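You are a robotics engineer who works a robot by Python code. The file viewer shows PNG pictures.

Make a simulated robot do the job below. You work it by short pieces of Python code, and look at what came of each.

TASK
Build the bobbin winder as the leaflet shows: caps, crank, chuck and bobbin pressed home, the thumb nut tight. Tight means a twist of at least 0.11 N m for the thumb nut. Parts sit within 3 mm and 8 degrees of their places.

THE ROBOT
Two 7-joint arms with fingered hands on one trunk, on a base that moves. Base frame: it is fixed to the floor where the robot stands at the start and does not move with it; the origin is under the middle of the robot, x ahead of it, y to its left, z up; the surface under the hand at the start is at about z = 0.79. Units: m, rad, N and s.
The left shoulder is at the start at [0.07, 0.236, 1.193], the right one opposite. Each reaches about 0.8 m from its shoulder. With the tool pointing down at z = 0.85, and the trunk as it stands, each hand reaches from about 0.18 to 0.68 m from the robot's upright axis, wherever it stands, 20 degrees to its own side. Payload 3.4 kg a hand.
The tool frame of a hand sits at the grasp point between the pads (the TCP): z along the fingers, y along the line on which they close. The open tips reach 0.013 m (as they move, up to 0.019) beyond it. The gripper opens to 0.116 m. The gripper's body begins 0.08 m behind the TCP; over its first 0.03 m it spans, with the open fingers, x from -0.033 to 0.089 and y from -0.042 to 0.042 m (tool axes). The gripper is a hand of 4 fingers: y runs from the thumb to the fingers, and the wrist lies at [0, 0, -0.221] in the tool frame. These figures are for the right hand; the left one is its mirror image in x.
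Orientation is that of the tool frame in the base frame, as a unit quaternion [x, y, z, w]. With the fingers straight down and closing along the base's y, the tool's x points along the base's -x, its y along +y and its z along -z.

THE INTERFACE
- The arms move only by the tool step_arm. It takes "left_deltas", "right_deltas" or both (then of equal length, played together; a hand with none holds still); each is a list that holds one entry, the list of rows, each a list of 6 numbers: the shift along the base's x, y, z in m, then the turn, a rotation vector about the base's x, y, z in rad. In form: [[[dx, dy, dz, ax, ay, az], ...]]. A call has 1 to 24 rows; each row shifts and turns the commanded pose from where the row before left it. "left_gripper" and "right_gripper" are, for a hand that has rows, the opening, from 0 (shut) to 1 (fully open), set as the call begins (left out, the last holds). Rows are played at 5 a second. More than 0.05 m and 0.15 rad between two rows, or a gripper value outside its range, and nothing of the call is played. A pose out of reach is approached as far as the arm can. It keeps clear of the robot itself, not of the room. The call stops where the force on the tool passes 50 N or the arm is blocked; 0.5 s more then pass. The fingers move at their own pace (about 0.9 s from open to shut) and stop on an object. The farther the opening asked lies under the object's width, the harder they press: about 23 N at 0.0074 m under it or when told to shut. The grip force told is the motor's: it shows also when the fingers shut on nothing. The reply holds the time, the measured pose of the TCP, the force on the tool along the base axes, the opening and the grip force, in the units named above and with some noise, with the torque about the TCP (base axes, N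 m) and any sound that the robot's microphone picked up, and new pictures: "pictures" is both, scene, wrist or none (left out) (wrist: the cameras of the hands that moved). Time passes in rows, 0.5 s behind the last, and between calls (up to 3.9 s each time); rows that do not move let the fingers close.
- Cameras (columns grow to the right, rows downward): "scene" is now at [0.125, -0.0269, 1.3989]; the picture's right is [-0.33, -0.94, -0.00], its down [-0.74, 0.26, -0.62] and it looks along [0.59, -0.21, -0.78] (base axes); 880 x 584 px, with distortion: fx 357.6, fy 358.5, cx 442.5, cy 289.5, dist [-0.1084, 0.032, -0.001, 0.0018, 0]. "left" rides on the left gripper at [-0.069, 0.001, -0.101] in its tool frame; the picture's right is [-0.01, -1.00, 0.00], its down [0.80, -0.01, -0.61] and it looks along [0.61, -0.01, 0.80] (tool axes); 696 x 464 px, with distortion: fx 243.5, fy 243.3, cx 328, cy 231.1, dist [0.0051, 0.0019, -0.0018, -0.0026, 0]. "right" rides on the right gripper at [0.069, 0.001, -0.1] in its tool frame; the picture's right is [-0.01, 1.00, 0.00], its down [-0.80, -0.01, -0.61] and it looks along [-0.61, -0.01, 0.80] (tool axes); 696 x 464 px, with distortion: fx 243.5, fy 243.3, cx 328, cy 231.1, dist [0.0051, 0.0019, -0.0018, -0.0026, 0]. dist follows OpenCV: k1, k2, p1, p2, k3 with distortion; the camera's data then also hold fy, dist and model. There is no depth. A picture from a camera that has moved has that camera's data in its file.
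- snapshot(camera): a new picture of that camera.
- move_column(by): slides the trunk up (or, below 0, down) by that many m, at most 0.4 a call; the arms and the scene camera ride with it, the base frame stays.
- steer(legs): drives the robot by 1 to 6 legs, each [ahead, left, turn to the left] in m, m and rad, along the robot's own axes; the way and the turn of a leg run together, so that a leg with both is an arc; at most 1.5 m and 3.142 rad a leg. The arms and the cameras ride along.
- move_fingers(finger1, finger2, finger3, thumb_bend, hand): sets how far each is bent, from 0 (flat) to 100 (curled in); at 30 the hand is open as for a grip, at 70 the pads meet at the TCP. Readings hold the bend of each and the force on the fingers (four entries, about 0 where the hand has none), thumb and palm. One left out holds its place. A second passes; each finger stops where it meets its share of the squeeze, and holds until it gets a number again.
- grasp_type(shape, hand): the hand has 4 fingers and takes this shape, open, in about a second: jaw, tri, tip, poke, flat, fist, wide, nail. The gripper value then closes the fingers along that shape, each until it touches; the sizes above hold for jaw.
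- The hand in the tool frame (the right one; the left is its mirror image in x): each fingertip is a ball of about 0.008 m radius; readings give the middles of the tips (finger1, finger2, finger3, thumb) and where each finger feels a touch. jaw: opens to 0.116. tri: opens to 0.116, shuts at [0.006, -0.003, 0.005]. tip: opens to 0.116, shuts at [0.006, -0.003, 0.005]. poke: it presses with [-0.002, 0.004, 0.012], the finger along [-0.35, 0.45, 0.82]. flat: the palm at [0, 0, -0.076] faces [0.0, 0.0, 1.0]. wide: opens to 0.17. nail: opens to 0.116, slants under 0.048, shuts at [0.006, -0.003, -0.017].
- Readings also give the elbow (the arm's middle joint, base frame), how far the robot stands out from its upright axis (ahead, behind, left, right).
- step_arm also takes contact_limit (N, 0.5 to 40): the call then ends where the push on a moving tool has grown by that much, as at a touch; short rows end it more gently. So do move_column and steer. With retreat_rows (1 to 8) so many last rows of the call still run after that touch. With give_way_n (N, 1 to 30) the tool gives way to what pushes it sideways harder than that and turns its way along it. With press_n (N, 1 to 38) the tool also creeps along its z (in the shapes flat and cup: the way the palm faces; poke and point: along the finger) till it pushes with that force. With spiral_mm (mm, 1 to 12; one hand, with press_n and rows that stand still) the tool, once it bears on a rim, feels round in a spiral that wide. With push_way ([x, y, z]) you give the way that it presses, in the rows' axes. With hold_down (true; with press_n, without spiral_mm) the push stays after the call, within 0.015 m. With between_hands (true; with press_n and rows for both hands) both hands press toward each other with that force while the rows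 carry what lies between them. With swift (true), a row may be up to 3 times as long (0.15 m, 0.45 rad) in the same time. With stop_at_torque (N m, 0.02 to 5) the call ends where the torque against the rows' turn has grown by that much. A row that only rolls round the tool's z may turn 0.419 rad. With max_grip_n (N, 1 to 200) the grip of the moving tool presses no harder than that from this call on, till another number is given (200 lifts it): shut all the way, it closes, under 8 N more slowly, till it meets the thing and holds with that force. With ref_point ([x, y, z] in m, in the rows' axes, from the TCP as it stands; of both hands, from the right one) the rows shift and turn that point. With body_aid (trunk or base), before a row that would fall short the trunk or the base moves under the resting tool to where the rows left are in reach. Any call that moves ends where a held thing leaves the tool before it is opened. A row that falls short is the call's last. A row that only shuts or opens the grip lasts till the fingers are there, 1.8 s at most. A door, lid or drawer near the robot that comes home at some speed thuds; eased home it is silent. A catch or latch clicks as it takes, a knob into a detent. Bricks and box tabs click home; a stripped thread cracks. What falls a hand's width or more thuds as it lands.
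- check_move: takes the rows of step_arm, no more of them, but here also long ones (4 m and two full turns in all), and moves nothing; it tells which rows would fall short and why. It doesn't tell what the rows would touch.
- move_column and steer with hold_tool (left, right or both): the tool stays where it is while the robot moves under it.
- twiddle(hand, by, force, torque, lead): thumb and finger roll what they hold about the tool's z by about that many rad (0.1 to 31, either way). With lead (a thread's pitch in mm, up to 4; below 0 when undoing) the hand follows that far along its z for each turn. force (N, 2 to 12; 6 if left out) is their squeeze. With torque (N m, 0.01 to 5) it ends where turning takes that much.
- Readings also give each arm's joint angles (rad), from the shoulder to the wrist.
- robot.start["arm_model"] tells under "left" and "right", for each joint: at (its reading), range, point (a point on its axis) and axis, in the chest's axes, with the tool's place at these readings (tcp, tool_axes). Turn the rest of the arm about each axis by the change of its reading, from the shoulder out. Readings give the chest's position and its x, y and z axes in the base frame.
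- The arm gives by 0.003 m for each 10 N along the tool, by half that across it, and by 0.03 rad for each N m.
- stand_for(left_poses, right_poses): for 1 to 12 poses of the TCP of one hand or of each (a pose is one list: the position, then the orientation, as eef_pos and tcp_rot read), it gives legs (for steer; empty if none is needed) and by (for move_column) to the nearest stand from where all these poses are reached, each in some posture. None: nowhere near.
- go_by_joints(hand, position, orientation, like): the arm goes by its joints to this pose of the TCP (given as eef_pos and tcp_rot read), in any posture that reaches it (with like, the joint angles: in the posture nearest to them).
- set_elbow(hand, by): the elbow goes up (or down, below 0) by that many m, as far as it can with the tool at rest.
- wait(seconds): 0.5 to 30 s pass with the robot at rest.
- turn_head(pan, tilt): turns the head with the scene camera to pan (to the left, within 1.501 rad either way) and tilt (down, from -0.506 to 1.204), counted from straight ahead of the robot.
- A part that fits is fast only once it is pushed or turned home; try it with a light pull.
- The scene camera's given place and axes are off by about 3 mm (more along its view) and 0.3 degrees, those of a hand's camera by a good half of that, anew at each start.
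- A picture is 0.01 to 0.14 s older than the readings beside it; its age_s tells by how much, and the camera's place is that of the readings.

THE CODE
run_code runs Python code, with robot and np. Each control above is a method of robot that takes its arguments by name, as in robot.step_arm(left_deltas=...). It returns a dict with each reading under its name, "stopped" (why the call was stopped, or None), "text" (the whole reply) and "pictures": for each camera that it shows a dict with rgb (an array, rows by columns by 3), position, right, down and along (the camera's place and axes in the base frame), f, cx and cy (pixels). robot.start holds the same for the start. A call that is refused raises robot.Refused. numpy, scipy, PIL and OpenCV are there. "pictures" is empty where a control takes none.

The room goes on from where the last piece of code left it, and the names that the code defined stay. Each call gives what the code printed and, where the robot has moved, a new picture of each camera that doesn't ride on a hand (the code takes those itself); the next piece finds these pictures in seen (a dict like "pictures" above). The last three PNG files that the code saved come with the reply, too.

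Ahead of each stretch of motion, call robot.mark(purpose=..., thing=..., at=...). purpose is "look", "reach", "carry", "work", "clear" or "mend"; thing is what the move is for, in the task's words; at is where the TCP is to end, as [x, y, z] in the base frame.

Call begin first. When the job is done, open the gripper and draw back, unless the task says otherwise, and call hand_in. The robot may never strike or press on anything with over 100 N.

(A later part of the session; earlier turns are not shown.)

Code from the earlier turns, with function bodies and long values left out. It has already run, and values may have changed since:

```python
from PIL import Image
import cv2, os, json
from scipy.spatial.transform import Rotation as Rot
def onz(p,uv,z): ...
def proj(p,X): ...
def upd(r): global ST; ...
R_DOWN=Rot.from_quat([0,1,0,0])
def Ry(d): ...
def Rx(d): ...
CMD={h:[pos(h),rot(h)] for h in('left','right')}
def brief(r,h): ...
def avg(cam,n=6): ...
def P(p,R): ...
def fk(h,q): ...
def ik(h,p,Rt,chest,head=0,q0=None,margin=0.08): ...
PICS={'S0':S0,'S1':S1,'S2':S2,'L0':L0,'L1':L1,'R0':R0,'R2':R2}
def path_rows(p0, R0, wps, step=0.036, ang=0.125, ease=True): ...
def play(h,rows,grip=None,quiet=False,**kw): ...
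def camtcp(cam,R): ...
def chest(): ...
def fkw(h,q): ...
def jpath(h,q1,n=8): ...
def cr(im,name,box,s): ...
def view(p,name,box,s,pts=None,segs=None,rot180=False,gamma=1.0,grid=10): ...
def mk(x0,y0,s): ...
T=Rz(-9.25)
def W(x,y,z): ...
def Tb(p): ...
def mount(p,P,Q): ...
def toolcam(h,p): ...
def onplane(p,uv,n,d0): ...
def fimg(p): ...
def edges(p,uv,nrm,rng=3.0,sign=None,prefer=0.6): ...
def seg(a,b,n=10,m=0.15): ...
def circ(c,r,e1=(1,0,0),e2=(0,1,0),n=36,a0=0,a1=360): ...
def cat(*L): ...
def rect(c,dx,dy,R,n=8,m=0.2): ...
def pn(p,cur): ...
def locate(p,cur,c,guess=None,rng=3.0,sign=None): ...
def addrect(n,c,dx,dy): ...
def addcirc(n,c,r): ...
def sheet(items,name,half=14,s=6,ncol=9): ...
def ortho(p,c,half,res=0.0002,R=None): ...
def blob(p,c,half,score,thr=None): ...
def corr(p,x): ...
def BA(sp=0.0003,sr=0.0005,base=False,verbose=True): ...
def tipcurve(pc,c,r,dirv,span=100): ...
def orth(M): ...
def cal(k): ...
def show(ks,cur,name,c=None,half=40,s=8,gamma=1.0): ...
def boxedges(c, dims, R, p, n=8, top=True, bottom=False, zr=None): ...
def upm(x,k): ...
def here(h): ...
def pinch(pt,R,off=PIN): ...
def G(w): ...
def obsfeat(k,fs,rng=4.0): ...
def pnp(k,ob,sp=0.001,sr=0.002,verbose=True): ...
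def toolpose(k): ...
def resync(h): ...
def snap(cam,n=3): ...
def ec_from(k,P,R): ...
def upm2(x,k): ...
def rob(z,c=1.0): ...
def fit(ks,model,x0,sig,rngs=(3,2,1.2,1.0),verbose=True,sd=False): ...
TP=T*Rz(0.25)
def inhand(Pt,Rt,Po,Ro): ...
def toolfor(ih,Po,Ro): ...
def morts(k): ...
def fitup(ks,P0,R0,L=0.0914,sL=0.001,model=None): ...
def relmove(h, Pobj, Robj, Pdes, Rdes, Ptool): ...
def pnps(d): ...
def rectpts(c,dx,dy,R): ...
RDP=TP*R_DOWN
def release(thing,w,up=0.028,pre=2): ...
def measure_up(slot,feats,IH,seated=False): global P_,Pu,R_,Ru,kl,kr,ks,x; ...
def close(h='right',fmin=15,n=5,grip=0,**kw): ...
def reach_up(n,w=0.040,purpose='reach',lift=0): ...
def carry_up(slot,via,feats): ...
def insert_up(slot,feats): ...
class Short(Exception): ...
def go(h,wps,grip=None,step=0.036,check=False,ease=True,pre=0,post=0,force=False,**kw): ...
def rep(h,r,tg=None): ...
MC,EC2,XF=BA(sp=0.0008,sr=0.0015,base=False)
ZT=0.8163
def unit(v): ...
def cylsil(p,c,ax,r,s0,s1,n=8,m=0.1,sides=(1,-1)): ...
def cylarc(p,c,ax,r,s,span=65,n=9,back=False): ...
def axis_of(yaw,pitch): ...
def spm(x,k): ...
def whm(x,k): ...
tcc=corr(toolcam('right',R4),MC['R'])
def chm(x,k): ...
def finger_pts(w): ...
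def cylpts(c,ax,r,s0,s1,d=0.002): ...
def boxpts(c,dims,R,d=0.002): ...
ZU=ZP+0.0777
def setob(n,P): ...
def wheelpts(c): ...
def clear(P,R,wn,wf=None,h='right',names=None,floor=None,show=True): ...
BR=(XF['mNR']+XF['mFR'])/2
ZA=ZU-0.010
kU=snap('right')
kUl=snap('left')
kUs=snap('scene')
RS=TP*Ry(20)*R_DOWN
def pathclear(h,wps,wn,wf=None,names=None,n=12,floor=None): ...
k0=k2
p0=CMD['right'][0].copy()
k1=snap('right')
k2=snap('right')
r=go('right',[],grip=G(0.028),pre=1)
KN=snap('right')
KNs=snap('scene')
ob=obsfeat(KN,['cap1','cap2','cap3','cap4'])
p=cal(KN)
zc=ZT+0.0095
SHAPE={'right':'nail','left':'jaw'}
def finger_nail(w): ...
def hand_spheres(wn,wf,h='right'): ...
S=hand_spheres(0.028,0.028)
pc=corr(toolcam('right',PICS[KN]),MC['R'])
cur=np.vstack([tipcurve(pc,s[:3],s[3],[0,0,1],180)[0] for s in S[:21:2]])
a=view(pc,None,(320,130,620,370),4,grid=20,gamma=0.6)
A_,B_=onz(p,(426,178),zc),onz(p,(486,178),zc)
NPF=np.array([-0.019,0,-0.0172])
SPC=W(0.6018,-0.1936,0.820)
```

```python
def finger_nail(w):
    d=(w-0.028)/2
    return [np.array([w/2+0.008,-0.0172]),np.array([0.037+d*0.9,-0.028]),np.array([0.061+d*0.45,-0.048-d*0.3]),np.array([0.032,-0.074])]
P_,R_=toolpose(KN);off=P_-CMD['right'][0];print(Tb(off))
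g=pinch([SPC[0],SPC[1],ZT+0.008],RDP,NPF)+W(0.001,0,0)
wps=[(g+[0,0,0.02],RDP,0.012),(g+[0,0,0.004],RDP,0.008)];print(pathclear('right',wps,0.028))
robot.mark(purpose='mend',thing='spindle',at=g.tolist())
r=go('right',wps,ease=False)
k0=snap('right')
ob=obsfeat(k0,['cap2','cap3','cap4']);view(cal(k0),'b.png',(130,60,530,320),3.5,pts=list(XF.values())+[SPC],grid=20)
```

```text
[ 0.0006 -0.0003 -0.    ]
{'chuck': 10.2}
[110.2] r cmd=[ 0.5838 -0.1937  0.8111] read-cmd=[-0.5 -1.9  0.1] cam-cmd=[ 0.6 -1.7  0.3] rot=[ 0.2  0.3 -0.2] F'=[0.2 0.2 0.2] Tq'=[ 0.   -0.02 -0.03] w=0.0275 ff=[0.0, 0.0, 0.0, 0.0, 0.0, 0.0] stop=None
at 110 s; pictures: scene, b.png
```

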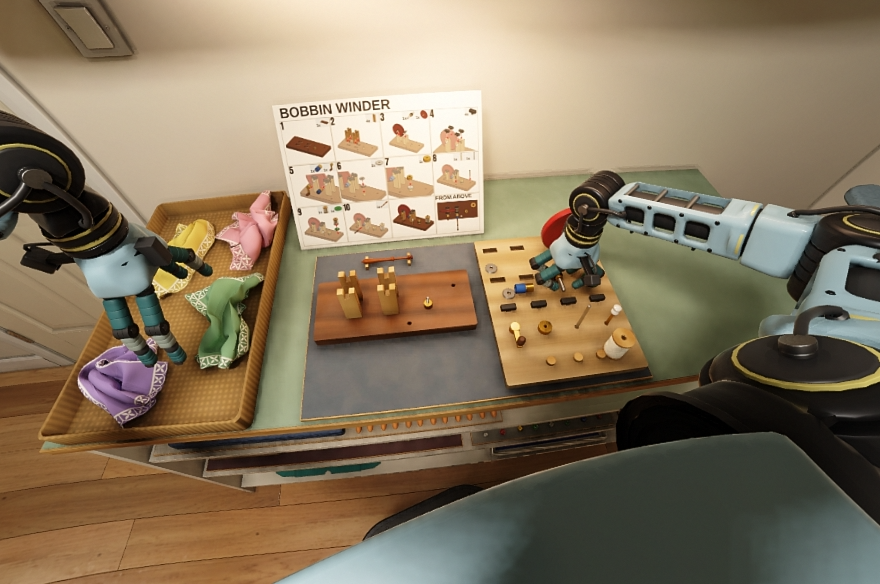

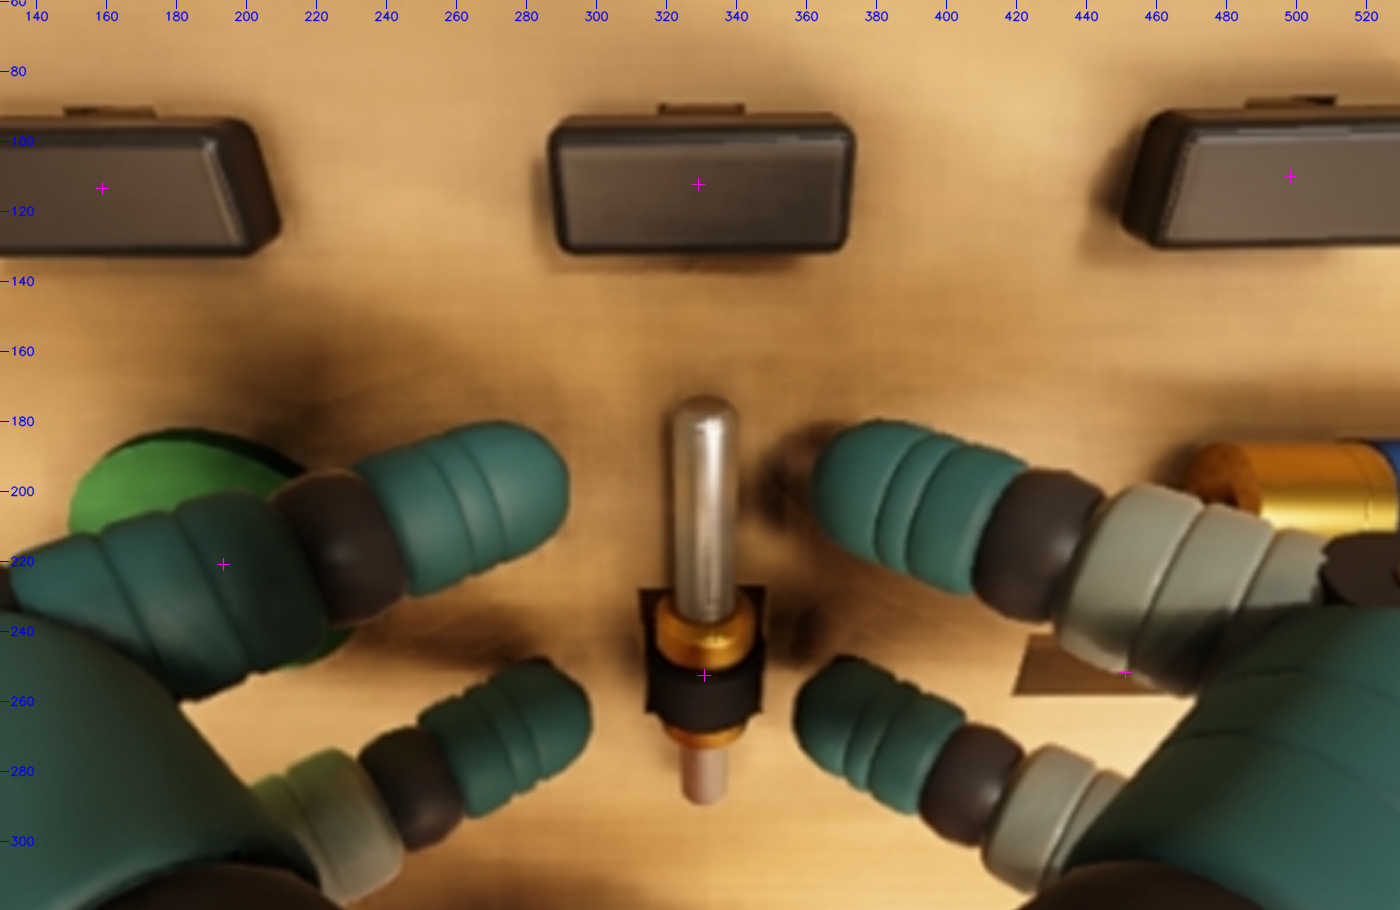

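```python
KSP2=k0
p0=CMD['right'][0]
r=go('right',[(p0+W(0,0.0015,-0.001),RDP,0.0008)],ease=False,post=5,press_n=3)
r=go('right',[],grip=0,pre=10,max_grip_n=5,press_n=3);print(r['right_fingertips'],r.get('right_touch'),r['right_gripper_force'])
k1=snap('right')
Image.fromarray(np.hstack([view(cal(k),None,(250,150,410,310),5,grid=20,gamma=0.7) for k in(k0,k1)])).save('a.png')
```

```text
[112.0] r cmd=[ 0.5838 -0.1922  0.8101] read-cmd=[-0.9 -0.6 -3.7] cam-cmd=[ 1.5 -1.3 -3.6] rot=[ 0.1  0.1 -0.1] F'=[ 0.4 -0.6  2.1] Tq'=[-0.02 -0.02  0.02] w=0.0281 ff=[0.2, 1.1, 0.9, 0.0, 0.6, 0.0] stop=None
[114.2] r cmd=[ 0.5841 -0.1931  0.8065] read-cmd=[-0.8 -1.3 -1.3] cam-cmd=[ 1.3 -0.2 -0.5] rot=[-0.1  0.1 -0. ] F'=[0.8 0.1 4. ] Tq'=[-0.03 -0.01  0.01] w=0.0069 ff=[2.9, 4.0, 3.9, 0.0, 2.6, 0.1] stop=None
[[0.0186, 0.0084, -0.0189], [-0.0188, 0.0133, -0.0177], [-0.0184, -0.0141, -0.0185], [0.0188, -0.009, -0.0177]] [[0.0189, 0.0031, -0.0149], [-0.0189, 0.0081, -0.0158], [-0.0195, -0.0089, -0.0166], [0.019, -0.0029, -0.015]] 5.1
at 114 s; pictures: scene, a.png
```

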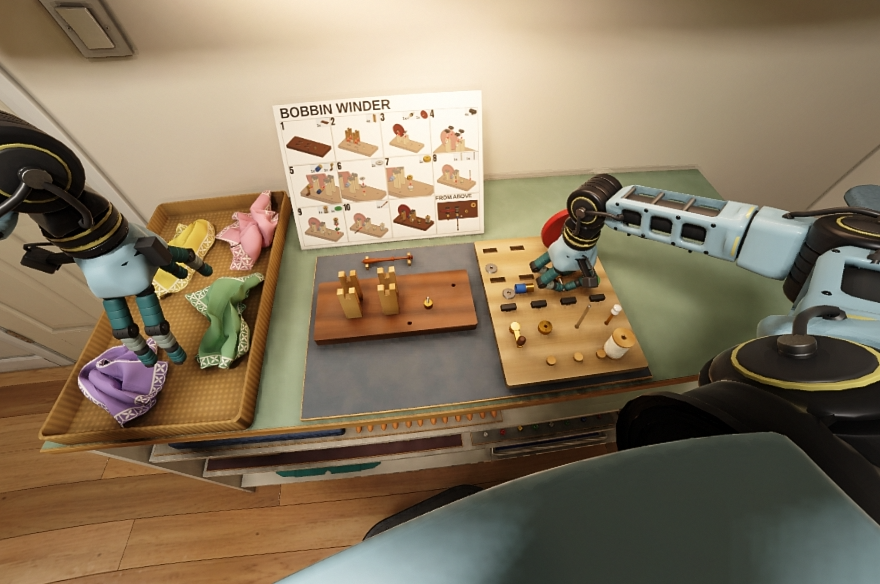

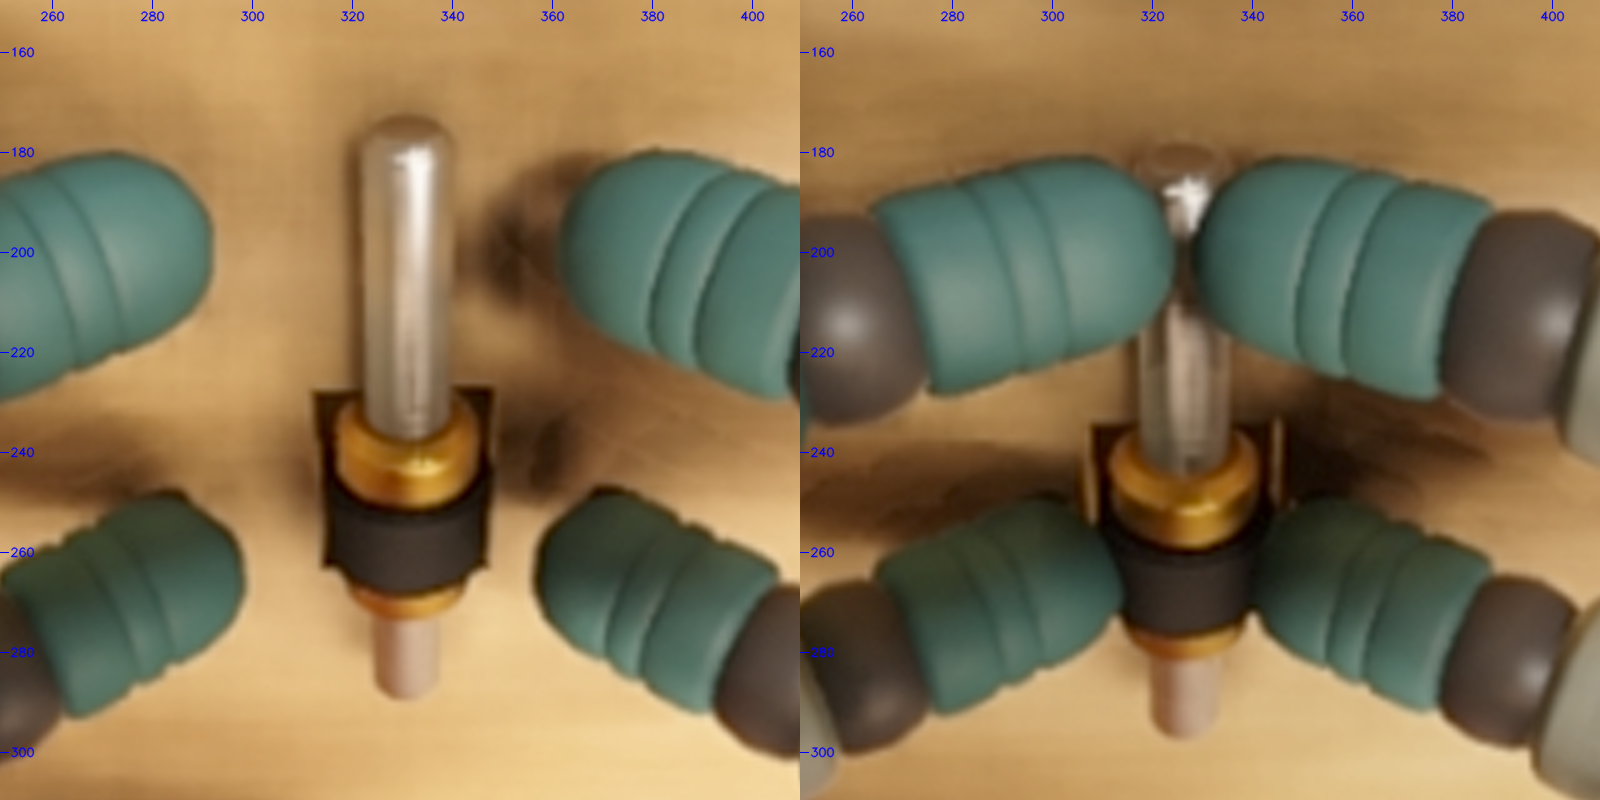

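```python
k0=k1;p0=CMD['right'][0].copy()
robot.mark(purpose='carry',thing='spindle',at=(p0+[0,0,0.02]).tolist())
r=go('right',[(p0+[0,0,0.02],RDP,0.007)],ease=False,post=2);print(r['right_fingertips'],r.get('right_touch'))
k1=snap('right')
r=upd(robot.wait(seconds=1.0));print(r['right_fingertips'],r.get('right_touch'),r['right_finger forces'],r.get('right_mean force'))
k2=snap('right')
Image.fromarray(np.hstack([view(cal(k),None,(275,150,380,310),5,grid=20,gamma=0.7) for k in(k0,k1,k2)])).save('a.png')
```

```text
[115.3] r cmd=[ 0.5844 -0.1939  0.8256] read-cmd=[ -1.4   1.2 -10.9] cam-cmd=[ 0.5  0.7 -9.1] rot=[ 0.2  0.2 -0.2] F'=[ 0.8 -0.4 -0.5] Tq'=[-0.03  0.02 -0.03] w=0.002 ff=[0.0, 0.0, 0.0, 0.1, 0.0, 0.1] stop=stopped in row 4 (right hand): the held thing left the tool; the comma
[[0.0194, 0.0057, -0.0196], [-0.0188, 0.009, -0.0185], [-0.0188, -0.0097, -0.0189], [0.0192, -0.0069, -0.02]] None
[[0.0187, 0.0061, -0.0165], [-0.018, 0.0061, -0.0189], [-0.0183, -0.0066, -0.0181], [0.0191, -0.0066, -0.0166]] None [0.1, 0.1, 0.0, 0.1, 0.0, 0.0] [0.13, -0.07, 2.75]
at 116 s; pictures: scene, a.png
```

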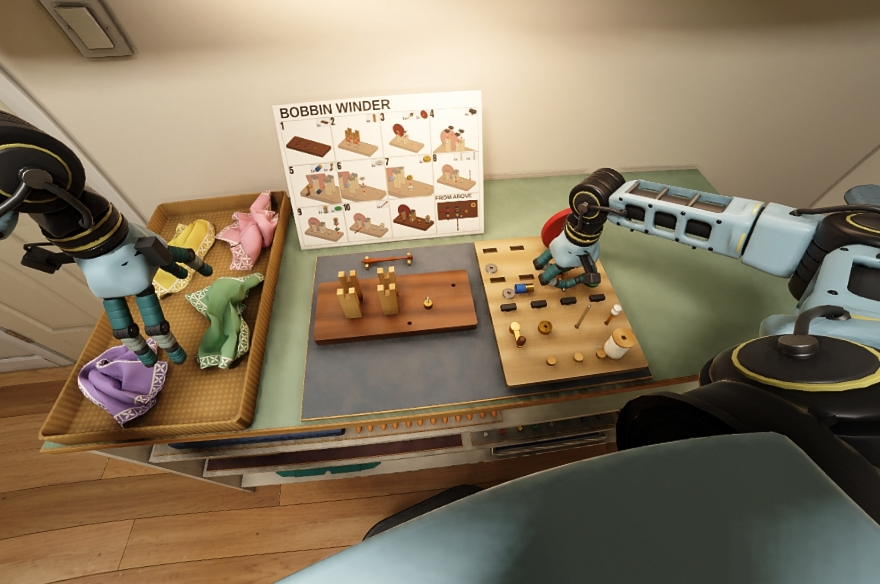

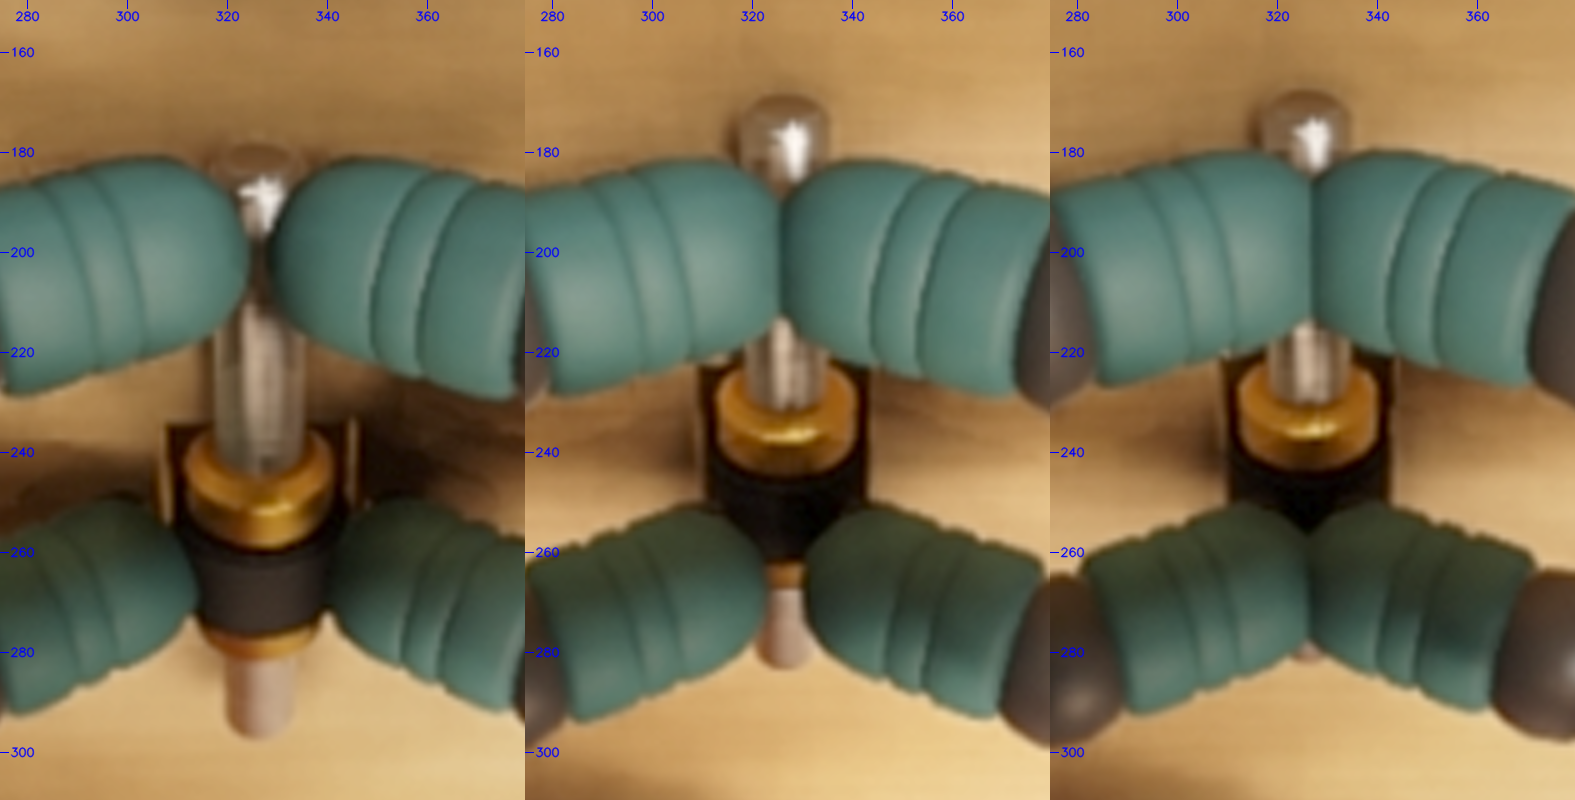

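```python
resync('right');p0=CMD['right'][0]
g=W(0.5842,-0.1932,0.8075)
robot.mark(purpose='mend',thing='spindle',at=g.tolist())
r=go('right',[(g,RDP,0.003)],grip=G(0.026),pre=2,ease=False)
r=go('right',[],pre=6,press_n=8);print(r['right_fingertips'],r.get('right_touch'),r.get('right_mean force'))
ka=snap('right',2)
r=go('right',[],grip=0,pre=10,max_grip_n=9);print(r['right_fingertips'],r.get('right_touch'),r['right_gripper_force'],r.get('right_mean force'))
kb=snap('right',2)
Image.fromarray(np.hstack([view(cal(k),None,(250,150,410,310),5,grid=20,gamma=0.7) for k in(ka,kb)])).save('a.png')
```

```text
[118.6] r cmd=[ 0.5842 -0.1932  0.8075] read-cmd=[-0.1 -1.  -0.1] cam-cmd=[0.1 0.3 0.1] rot=[ 0.1  0.1 -0.1] F'=[ 1.2 -0.   4.4] Tq'=[-0.02  0.01  0.04] w=0.026 ff=[0.8, 0.5, 1.4, 0.1, 1.1, 0.1] stop=None
[120.1] r cmd=[ 0.5842 -0.1932  0.8075] read-cmd=[-0.1 -0.9 -0.5] cam-cmd=[ 0.   0.5 -0.2] rot=[ 0.1  0.1 -0.1] F'=[-0.5 -0.1  7.6] Tq'=[-0.03  0.08  0.04] w=0.0266 ff=[1.0, 1.5, 1.2, 0.0, 3.4, 0.0] stop=None
[[0.0193, 0.0214, -0.0178], [-0.019, 0.0209, -0.018], [-0.0188, -0.0212, -0.0182], [0.0194, -0.0202, -0.0179]] [[0.0174, 0.0192, -0.0077], [-0.0184, 0.0183, -0.009], [-0.0188, -0.0189, -0.0094], [0.0183, -0.0189, -0.0089]] [-0.06, -0.38, 6.99]
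[122.3] r cmd=[ 0.5842 -0.1934  0.8071] read-cmd=[ 0.1 -0.7 -1.9] cam-cmd=[-0.2 -0.1 -1.4] rot=[ 0.2 -0.  -0. ] F'=[0.9 0.5 5.1] Tq'=[ 0.02 -0.08 -0.02] w=0.0073 ff=[1.8, 4.5, 7.1, 0.1, 1.1, 0.0] stop=None
[[0.0192, 0.0109, -0.0186], [-0.0194, 0.0141, -0.0187], [-0.0188, -0.0145, -0.0182], [0.0193, -0.008, -0.0188]] [[0.0196, 0.0054, -0.0153], [-0.0179, 0.0097, -0.0148], [-0.0197, -0.0098, -0.0128], [0.0182, -0.001, -0.0158]] 5.2 [0.43, -0.6, 5.57]
at 122 s; pictures: scene, a.png
```

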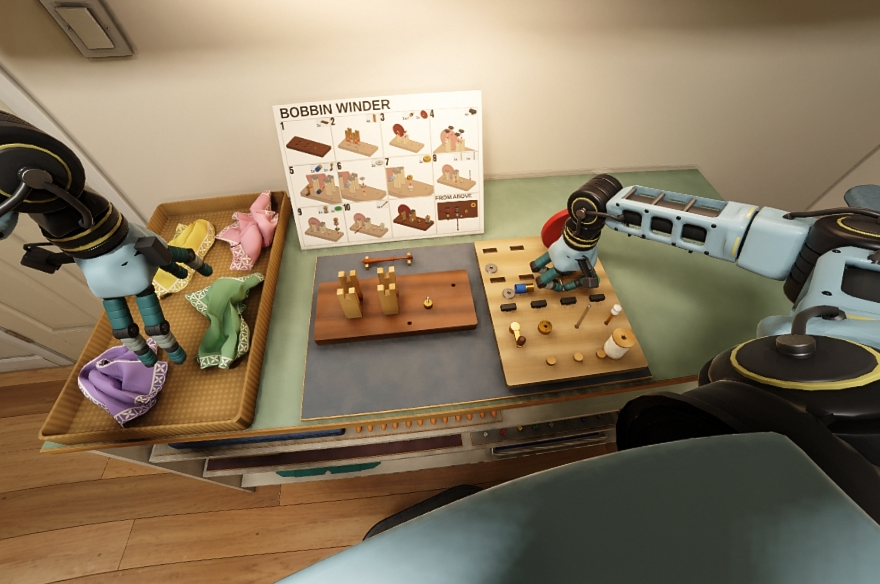

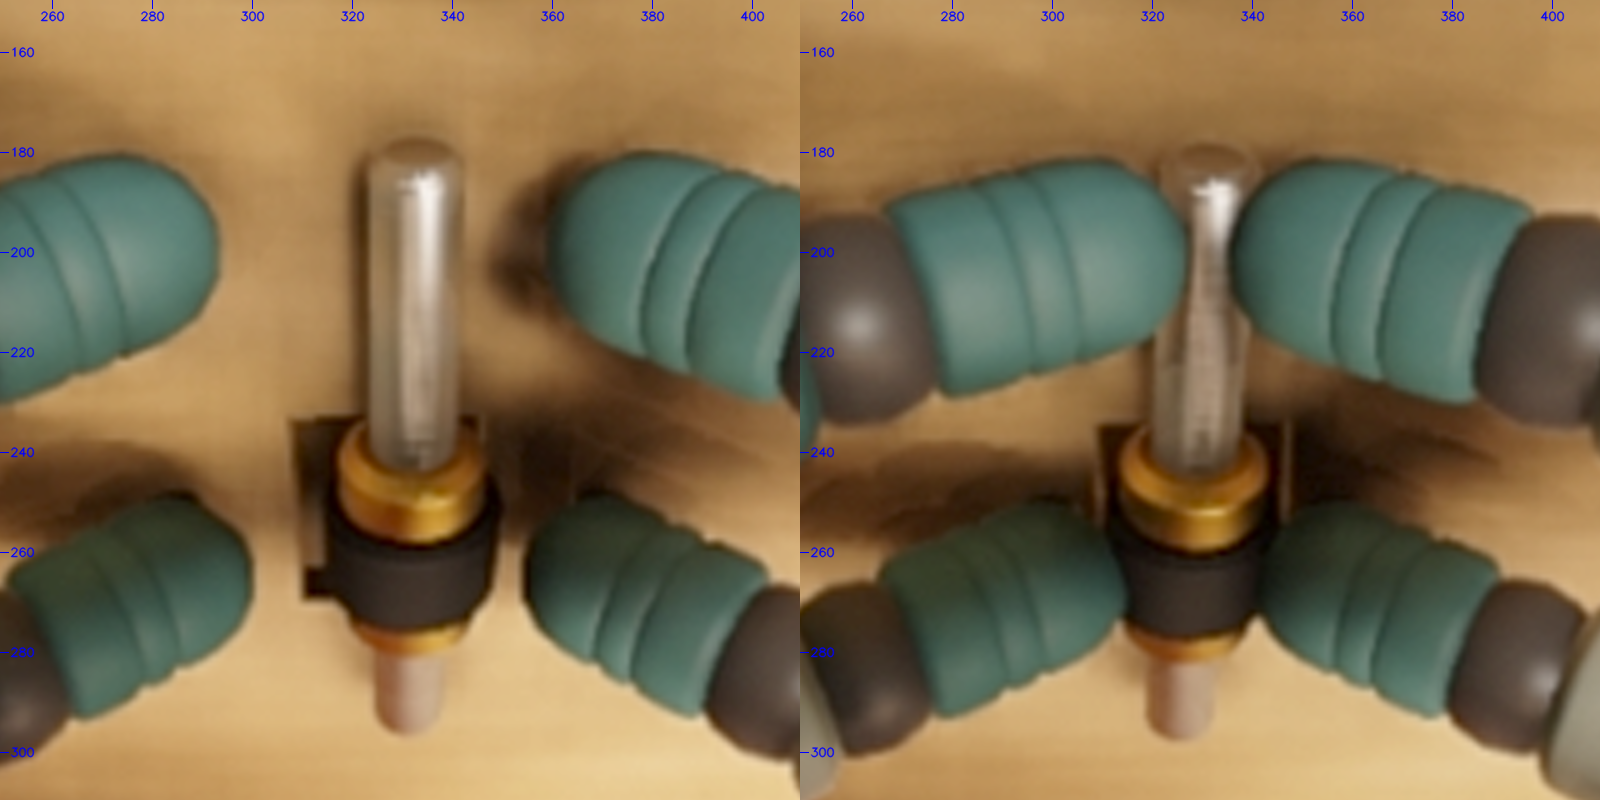

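```python
def tips(r): 
    t=np.array(r['right_fingertips']);return 'near %.1f (z %.1f) far %.1f (z %.1f)'%((t[0,1]-t[3,1])*500,(t[0,2]+t[3,2])*500,(t[1,1]-t[2,1])*500,(t[1,2]+t[2,2])*500)
r=upd(robot.wait(seconds=1.0));print(tips(r),r['right_finger forces'],r['right_gripper_force'],r.get('right_mean force'),r.get('right_touch'))
kk=[snap('right',1)]
robot.mark(purpose='mend',thing='spindle',at=(CMD['right'][0]+[0,0,0.006]).tolist())
for i in range(4):
    r=go('right',[(CMD['right'][0]+[0,0,0.0012],RDP)],post=3);print('   ',tips(r),r['right_gripper_force'],r.get('right_mean force'),r.get('right_touch'))
    kk.append(snap('right',1))
    if r['stopped'] or max(r['right_finger forces'])<0.8: break
Image.fromarray(np.hstack([view(cal(k),None,(295,160,360,310),4.8,grid=20,gamma=0.7) for k in kk])).save('a.png')
```

```text
near 9.4 (z -18.7) far 14.3 (z -18.5) [1.7, 4.4, 7.0, 0.0, 1.2, 0.0] 4.8 [0.49, -0.77, 4.68] [[0.0195, 0.005, -0.0161], [-0.0186, 0.0094, -0.0151], [-0.0187, -0.0109, -0.0127], [0.0182, -0.0009, -0.0163]]
[124.2] r cmd=[ 0.5842 -0.1934  0.8083] read-cmd=[ 0.1 -0.7 -2.9] cam-cmd=[-0.2  0.  -2.4] rot=[ 0.3  0.1 -0. ] F'=[-0.5  0.4  2.3] Tq'=[ 0.03 -0.04 -0.01] w=0.0071 ff=[1.5, 4.6, 4.2, 0.0, 1.1, 0.1] stop=None
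    near 9.4 (z -18.7) far 14.2 (z -18.0) 5.0 [-0.38, -0.17, 2.72] [[0.0194, 0.0044, -0.0154], [-0.0183, 0.0096, -0.0148], [-0.0189, -0.0073, -0.016], [0.0188, -0.001, -0.0159]]
[125.2] r cmd=[ 0.5842 -0.1934  0.8095] read-cmd=[-0.1 -0.4 -3.3] cam-cmd=[ 1.  -0.4 -2.8] rot=[ 0.2  0.3 -0. ] F'=[ 0.2 -0.4  0.6] Tq'=[ 0.07 -0.04  0.01] w=0.0066 ff=[1.3, 3.6, 3.4, 0.1, 0.9, 0.0] stop=None
    near 9.4 (z -18.5) far 14.2 (z -18.0) 4.9 [-0.18, 0.34, 0.76] [[0.0187, 0.0058, -0.0148], [-0.0182, 0.008, -0.0169], [-0.019, -0.0079, -0.0164], [0.018, -0.002, -0.0145]]
[126.3] r cmd=[ 0.5842 -0.1934  0.8107] read-cmd=[-0.8  0.1 -3.5] cam-cmd=[-0.4 -1.3 -2.2] rot=[ 0.2  0.2 -0.1] F'=[ 1.6 -0.5  0.9] Tq'=[0.01 0.02 0.  ] w=0.0063 ff=[0.2, 3.0, 3.2, 0.0, 0.2, 0.0] stop=None
    near 8.6 (z -19.4) far 13.4 (z -17.8) 4.4 [1.02, -0.01, 0.19] [None, [-0.018, 0.0081, -0.0163], [-0.0195, -0.0082, -0.0165], None]
[127.2] r cmd=[ 0.5842 -0.1934  0.8119] read-cmd=[-0.7 -0.1 -4.3] cam-cmd=[-0.3 -1.4 -3. ] rot=[ 0.2  0.2 -0.1] F'=[-0.1 -0.3  0.2] Tq'=[ 0.01 -0.01 -0.01] w=0.0062 ff=[0.2, 2.9, 2.6, 0.1, 0.0, 0.0] stop=None
    near 8.7 (z -19.2) far 13.4 (z -17.8) 4.8 [0.16, -0.08, 0.08] [None, [-0.0178, 0.0081, -0.0157], [-0.0188, -0.008, -0.0161], None]
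at 127 s; pictures: scene, a.png
```

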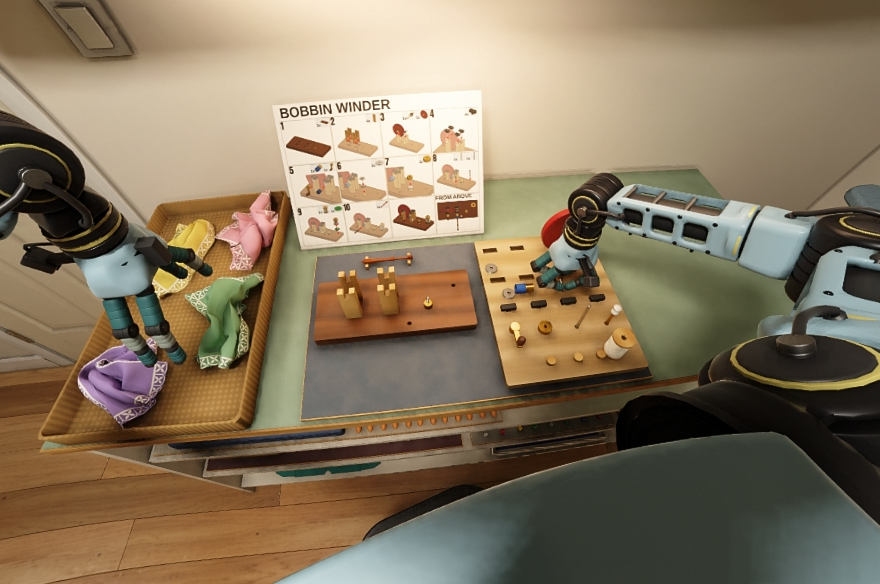

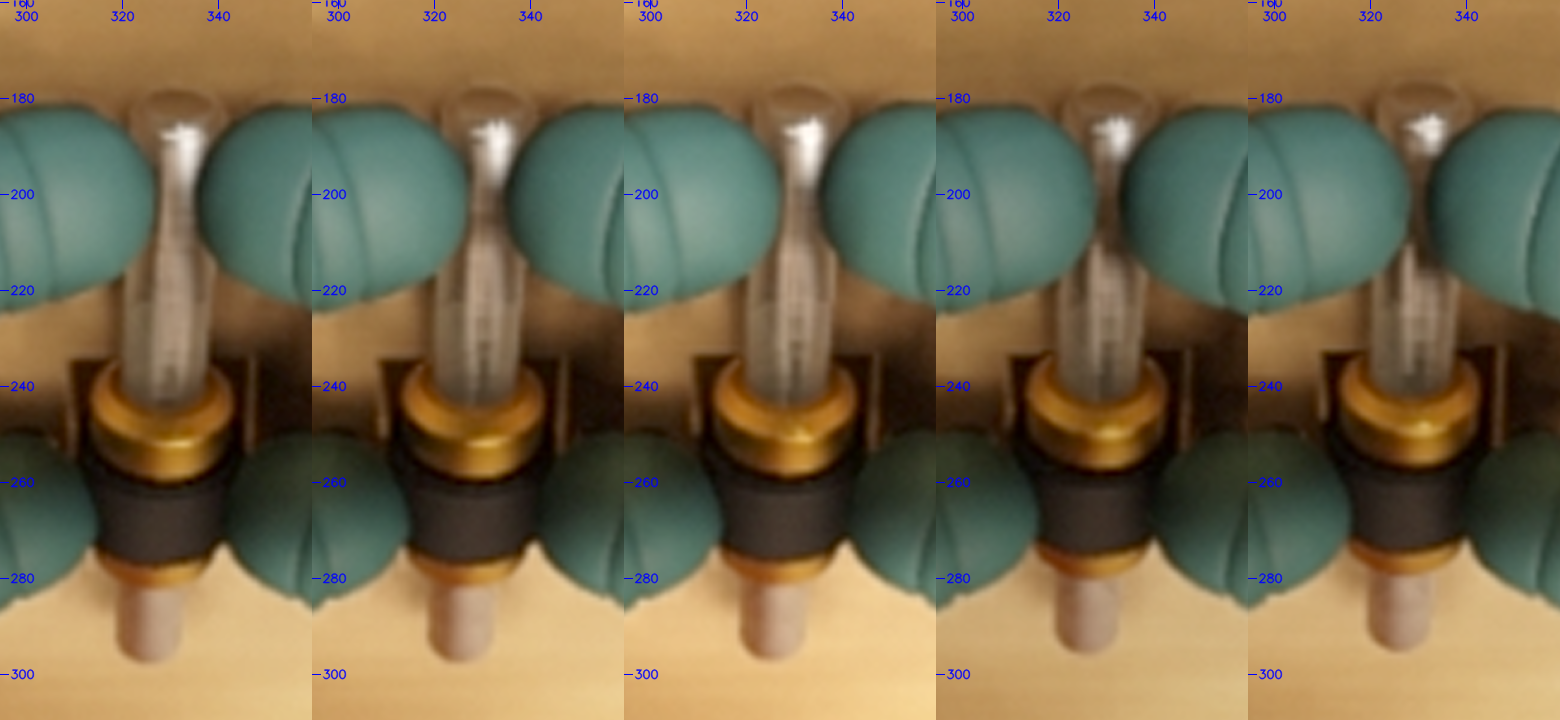

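```python
resync('right')
R9=TP*Ry(9)*R_DOWN
g=pinch(W(0.6025,-0.1932,0.8255),R9,NPF)
print(clear(g,R9,0.024))
robot.mark(purpose='mend',thing='spindle',at=g.tolist())
r=go('right',[(g,R9,0.002)],grip=G(0.023),pre=2,ease=False,max_grip_n=200)
r=go('right',[],pre=7,press_n=11,push_way=[0,0,-1]);print(tips(r),r.get('right_touch'),r.get('right_mean force'))
ka=snap('right',2)
r=go('right',[],grip=0,pre=10,max_grip_n=16);print(tips(r),r.get('right_touch'),r['right_gripper_force'],r.get('right_mean force'))
kb=snap('right',2)
Image.fromarray(np.hstack([view(cal(k),None,(250,150,410,310),5,grid=20,gamma=0.7) for k in(ka,kb)])).save('a.png')
```

```text
{'chuck': 12.1}
[129.4] r cmd=[ 0.581  -0.1933  0.8115] read-cmd=[-0.5 -0.4  0. ] cam-cmd=[-0.5  1.3  1.8] rot=[-0.1 -0.2  0.4] F'=[ 0.5 -0.   0.6] Tq'=[-0.    0.02  0.02] w=0.0232 ff=[0.1, 0.1, 0.0, 0.0, 0.1, 0.1] stop=None
[131.4] r cmd=[ 0.581  -0.1933  0.8115] read-cmd=[ 0.6  1.  -1.7] cam-cmd=[ 0.2  0.4 -1.9] rot=[-0.2 -1.   0.4] F'=[-1.  -1.  13.4] Tq'=[-0.01 -0.33  0.02] w=0.0229 ff=[0.1, 6.5, 6.3, 0.0, 0.0, 0.0] stop=None
near 19.5 (z -17.9) far 19.4 (z -18.1) [None, [-0.0227, 0.017, -0.0089], [-0.0231, -0.0171, -0.009], None] [-1.4, -0.47, 9.44]
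[134.8] r cmd=[ 0.5814 -0.1926  0.8097] read-cmd=[ 0.4 -2.4 -3.3] cam-cmd=[ 0.4 -0.7 -2.1] rot=[-0.   0.6 -0.3] F'=[-1.6 -2.9  6.7] Tq'=[ 0.02 -0.17 -0.06] w=0.0049 ff=[12.8, 11.5, 13.6, 0.1, 14.0, 0.0] stop=None
near 7.6 (z -17.9) far 12.9 (z -20.4) [[0.0185, 0.004, -0.01], [-0.0193, 0.0078, -0.0184], [-0.0182, -0.0088, -0.0176], [0.015, -0.0041, -0.0098]] 16.1 [-1.4, -1.55, 8.17]
at 135 s; pictures: scene, a.png
```

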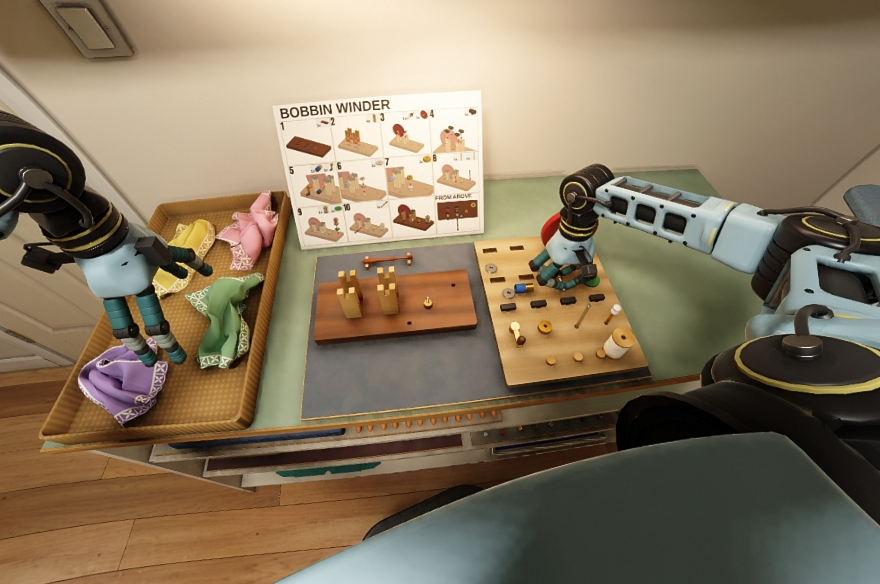

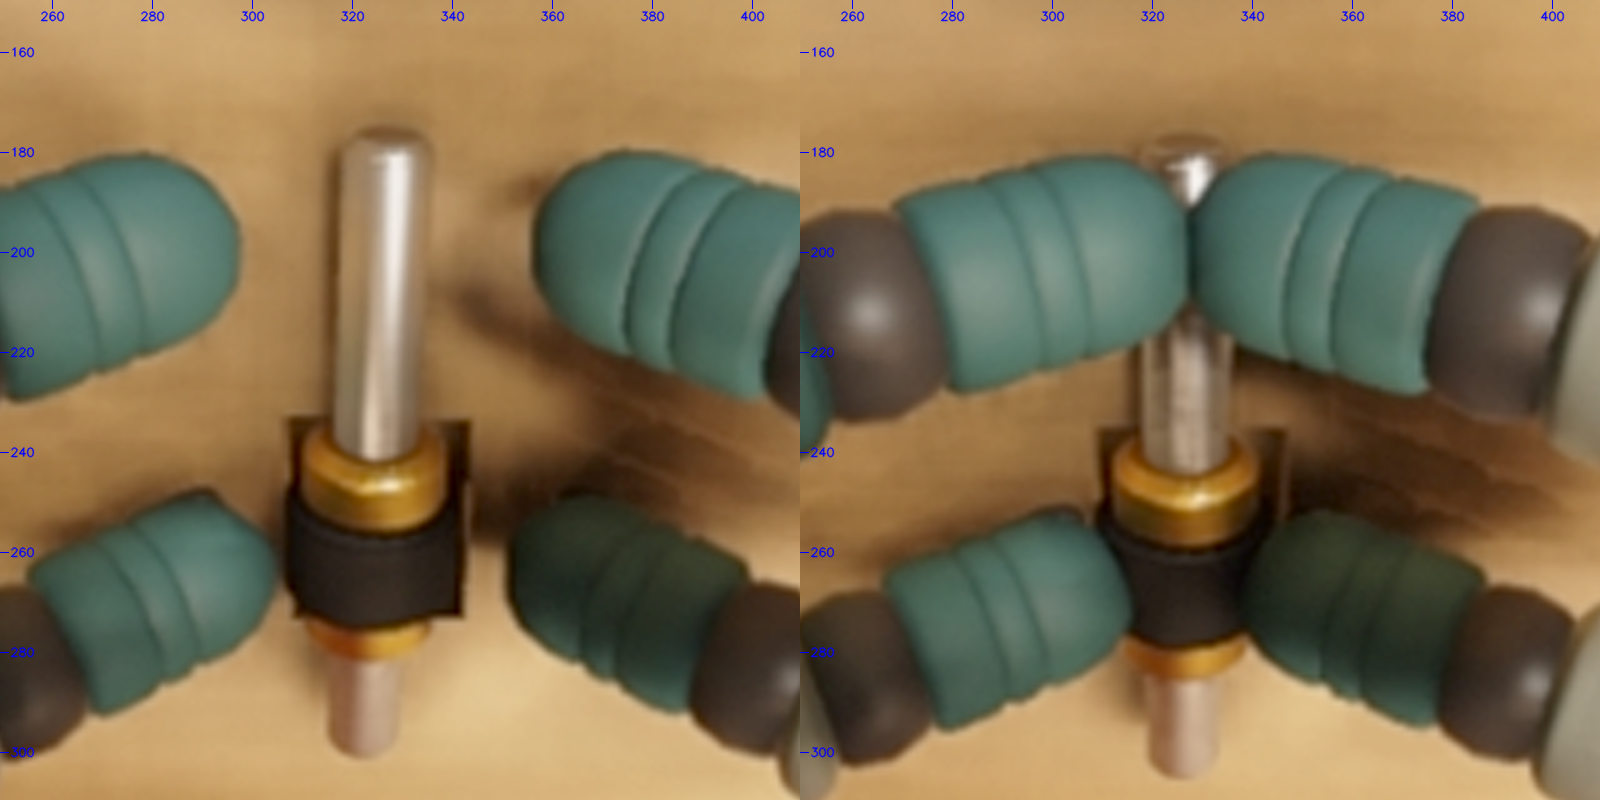

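```python
k0=kb;p0=CMD['right'][0].copy()
robot.mark(purpose='carry',thing='spindle',at=(p0+[0,0,0.016]).tolist())
r=go('right',[(p0+[0,0,0.006],R9,0.002),(p0+[0,0,0.016],R9,0.005)],ease=False,post=2);print(tips(r),r.get('right_touch'),r.get('right_mean force'))
k1=snap('right')
Image.fromarray(np.hstack([view(cal(k),None,(250,150,410,310),5,grid=20,gamma=0.7) for k in(k0,k1)])).save('a.png')
```

```text
[136.9] r cmd=[ 0.5814 -0.1926  0.8257] read-cmd=[ 0.  -0.3 -4.4] cam-cmd=[ 0.8  0.7 -4.2] rot=[ 0.1  0.8 -0.4] F'=[ 0.9  0.  -0.3] Tq'=[0.   0.04 0.02] w=0.004 ff=[12.8, 9.2, 9.3, 0.1, 12.7, 0.1] stop=None
near 7.6 (z -17.9) far 12.9 (z -19.5) [[0.0175, 0.0039, -0.0098], [-0.019, 0.0077, -0.0168], [-0.0187, -0.0082, -0.0163], [0.0163, -0.0044, -0.0102]] [-0.35, 0.15, -0.33]
at 137 s; pictures: scene, a.png
```

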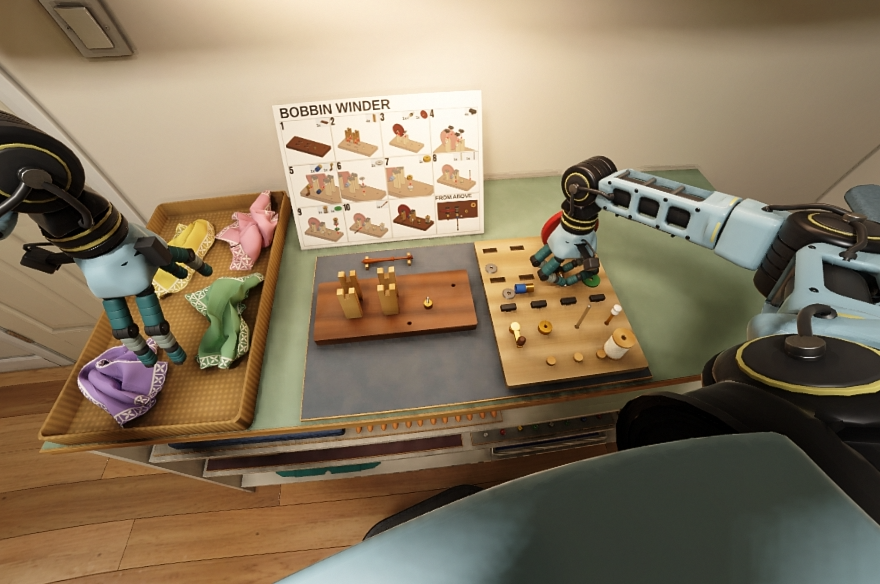

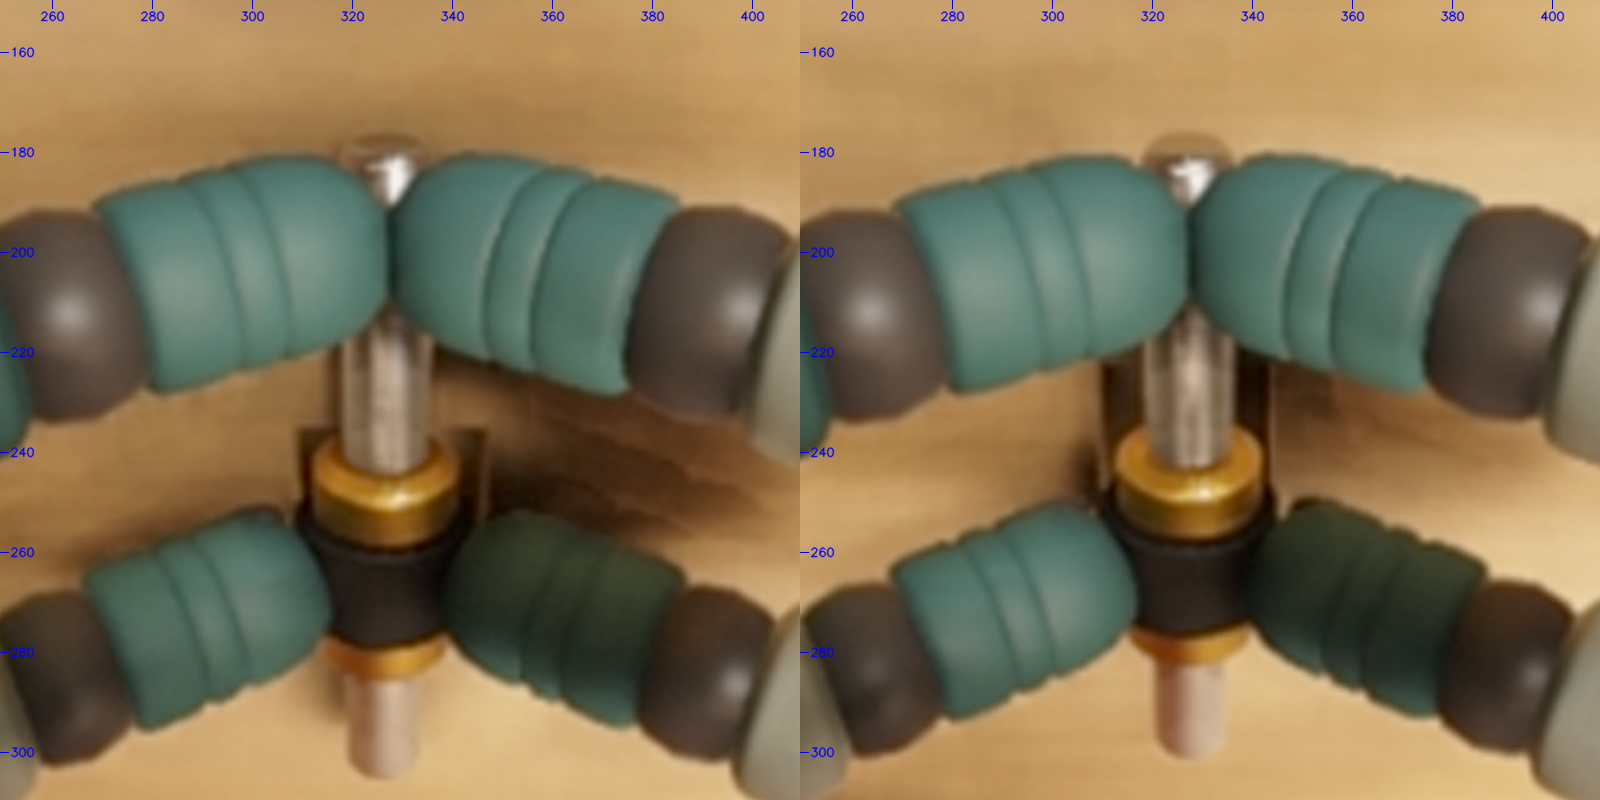

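```python
KH=k1;resync('right')
pnp(kU,obsfeat(kU,['hS','hG','washer2','tNL','tFL','tFR','washer']),verbose=True);pnp(kUs,obsfeat(kUs,['hS','hG','tNL','tFL','cap1','cap2']),verbose=False);pnp(kUl,obsfeat(kUl,['hG']),verbose=False)
def topm(x,k):
    R=TP*Rot.from_euler('ZYX',x[3:6]);c=W(*x[:3]);V=lambda a,b:c+R.apply([a*0.006,b*0.015,0]);out=[]
    for b_ in(1,-1):
        for a_ in(1,-1): out.append(seg(V(a_,b_),V(a_,b_*0.4),4,0.2))
        out.append(seg(V(1,b_),V(-1,b_),4,0.2))
    return cat(*out)
TOP={}
for n in('mNR','mFR','mNL','mFL'):
    ks_=[kU,kUs,kUl] if n!='mFR' else [kU,kUs]
    x=fit(ks_,topm,np.r_[Tb(XF[n])[:2],ZU,0,0,0],[.0012,.0012,.0004,.01,.005,.005],rngs=(3,2,1.2,1),verbose=False);TOP[n]=x;print(n,(x[:3]-Tb(XF[n]))*1000,np.degrees(x[3:]))
show([kU,kUs,kUl],lambda k:cat(*[topm(TOP[n],k) for n in TOP]),'a.png',half={'R':120,'S':40,'L':40},s=2.2)
p=cal('R5');print('slot bottom',Tb(onplane(p,(325,158.3),T.apply([1,0,0]),0.6036-0.006)),'top',Tb(onplane(p,(300,171.5),T.apply([1,0,0]),0.6036-0.006)),[Tb(onplane(p,u,T.apply([1,0,0]),0.6036-0.006))[1] for u in((315.5,160),(334.7,160),(311.5,171),(338.5,171))])
tcH=corr(toolcam('right',PICS[KH]),MC['R'])
def spt(x):
    c=x[:3];ax=Rot.from_euler('zy',[x[3],x[4]]).apply([-1,0,0]);return c,ax
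def sp_pts(c,ax,up):
    sd=np.cross(up,ax)
    return np.array([c-ax*0.006+up*0.009,c+ax*0.006+up*0.009,c-ax*0.0415-up*0.003,c+ax*0.027+up*0.003,c-ax*0.011+sd*0.007,c-ax*0.011-sd*0.007,c-ax*0.03+sd*0.004,c-ax*0.03-sd*0.004,c+ax*0.02+sd*0.004,c+ax*0.02-sd*0.004])
view(tcH,'b.png',(290,165,365,310),8,gamma=0.7,pts=sp_pts(np.array([-0.0195,0.0,-0.0137]),unit([-1,0,-0.12]),unit([0.12,0,-1])))
```

```text
R44 pnp shift T-frame mm [ 0.15 -0.04  0.45] deg [-0.06  0.05 -0.13] {'hS': [-0.4, -0.5], 'hG': [0.5, 0.4], 'washer2': [0.1, -0.0], 'tNL': [0.0, -0.0], 'tFL': [-0.0, -0.3], 'tFR': [0.3, 0.1], 'washer': [-0.6, 0.2]}
mNR [ 0.6533  0.5736 77.5652] [ 0.1549 -0.0043  0.0025]
mFR [ 0.692   0.1847 77.4649] [ 0.1332  0.0117 -0.0168]
mNL [ 0.9292  0.763  77.7271] [-0.0592 -0.0009  0.0027]
mFL [ 0.8427  0.2273 77.7368] [-0.2656  0.0086  0.0001]
slot bottom [ 0.5976 -0.0685  0.8831] top [ 0.5976 -0.0786  0.8977] [np.float64(-0.07275869171638695), np.float64(-0.06402634919068118), np.float64(-0.07384321980042169), np.float64(-0.06262626869603394)]
at 137 s; pictures: a.png, b.png
```

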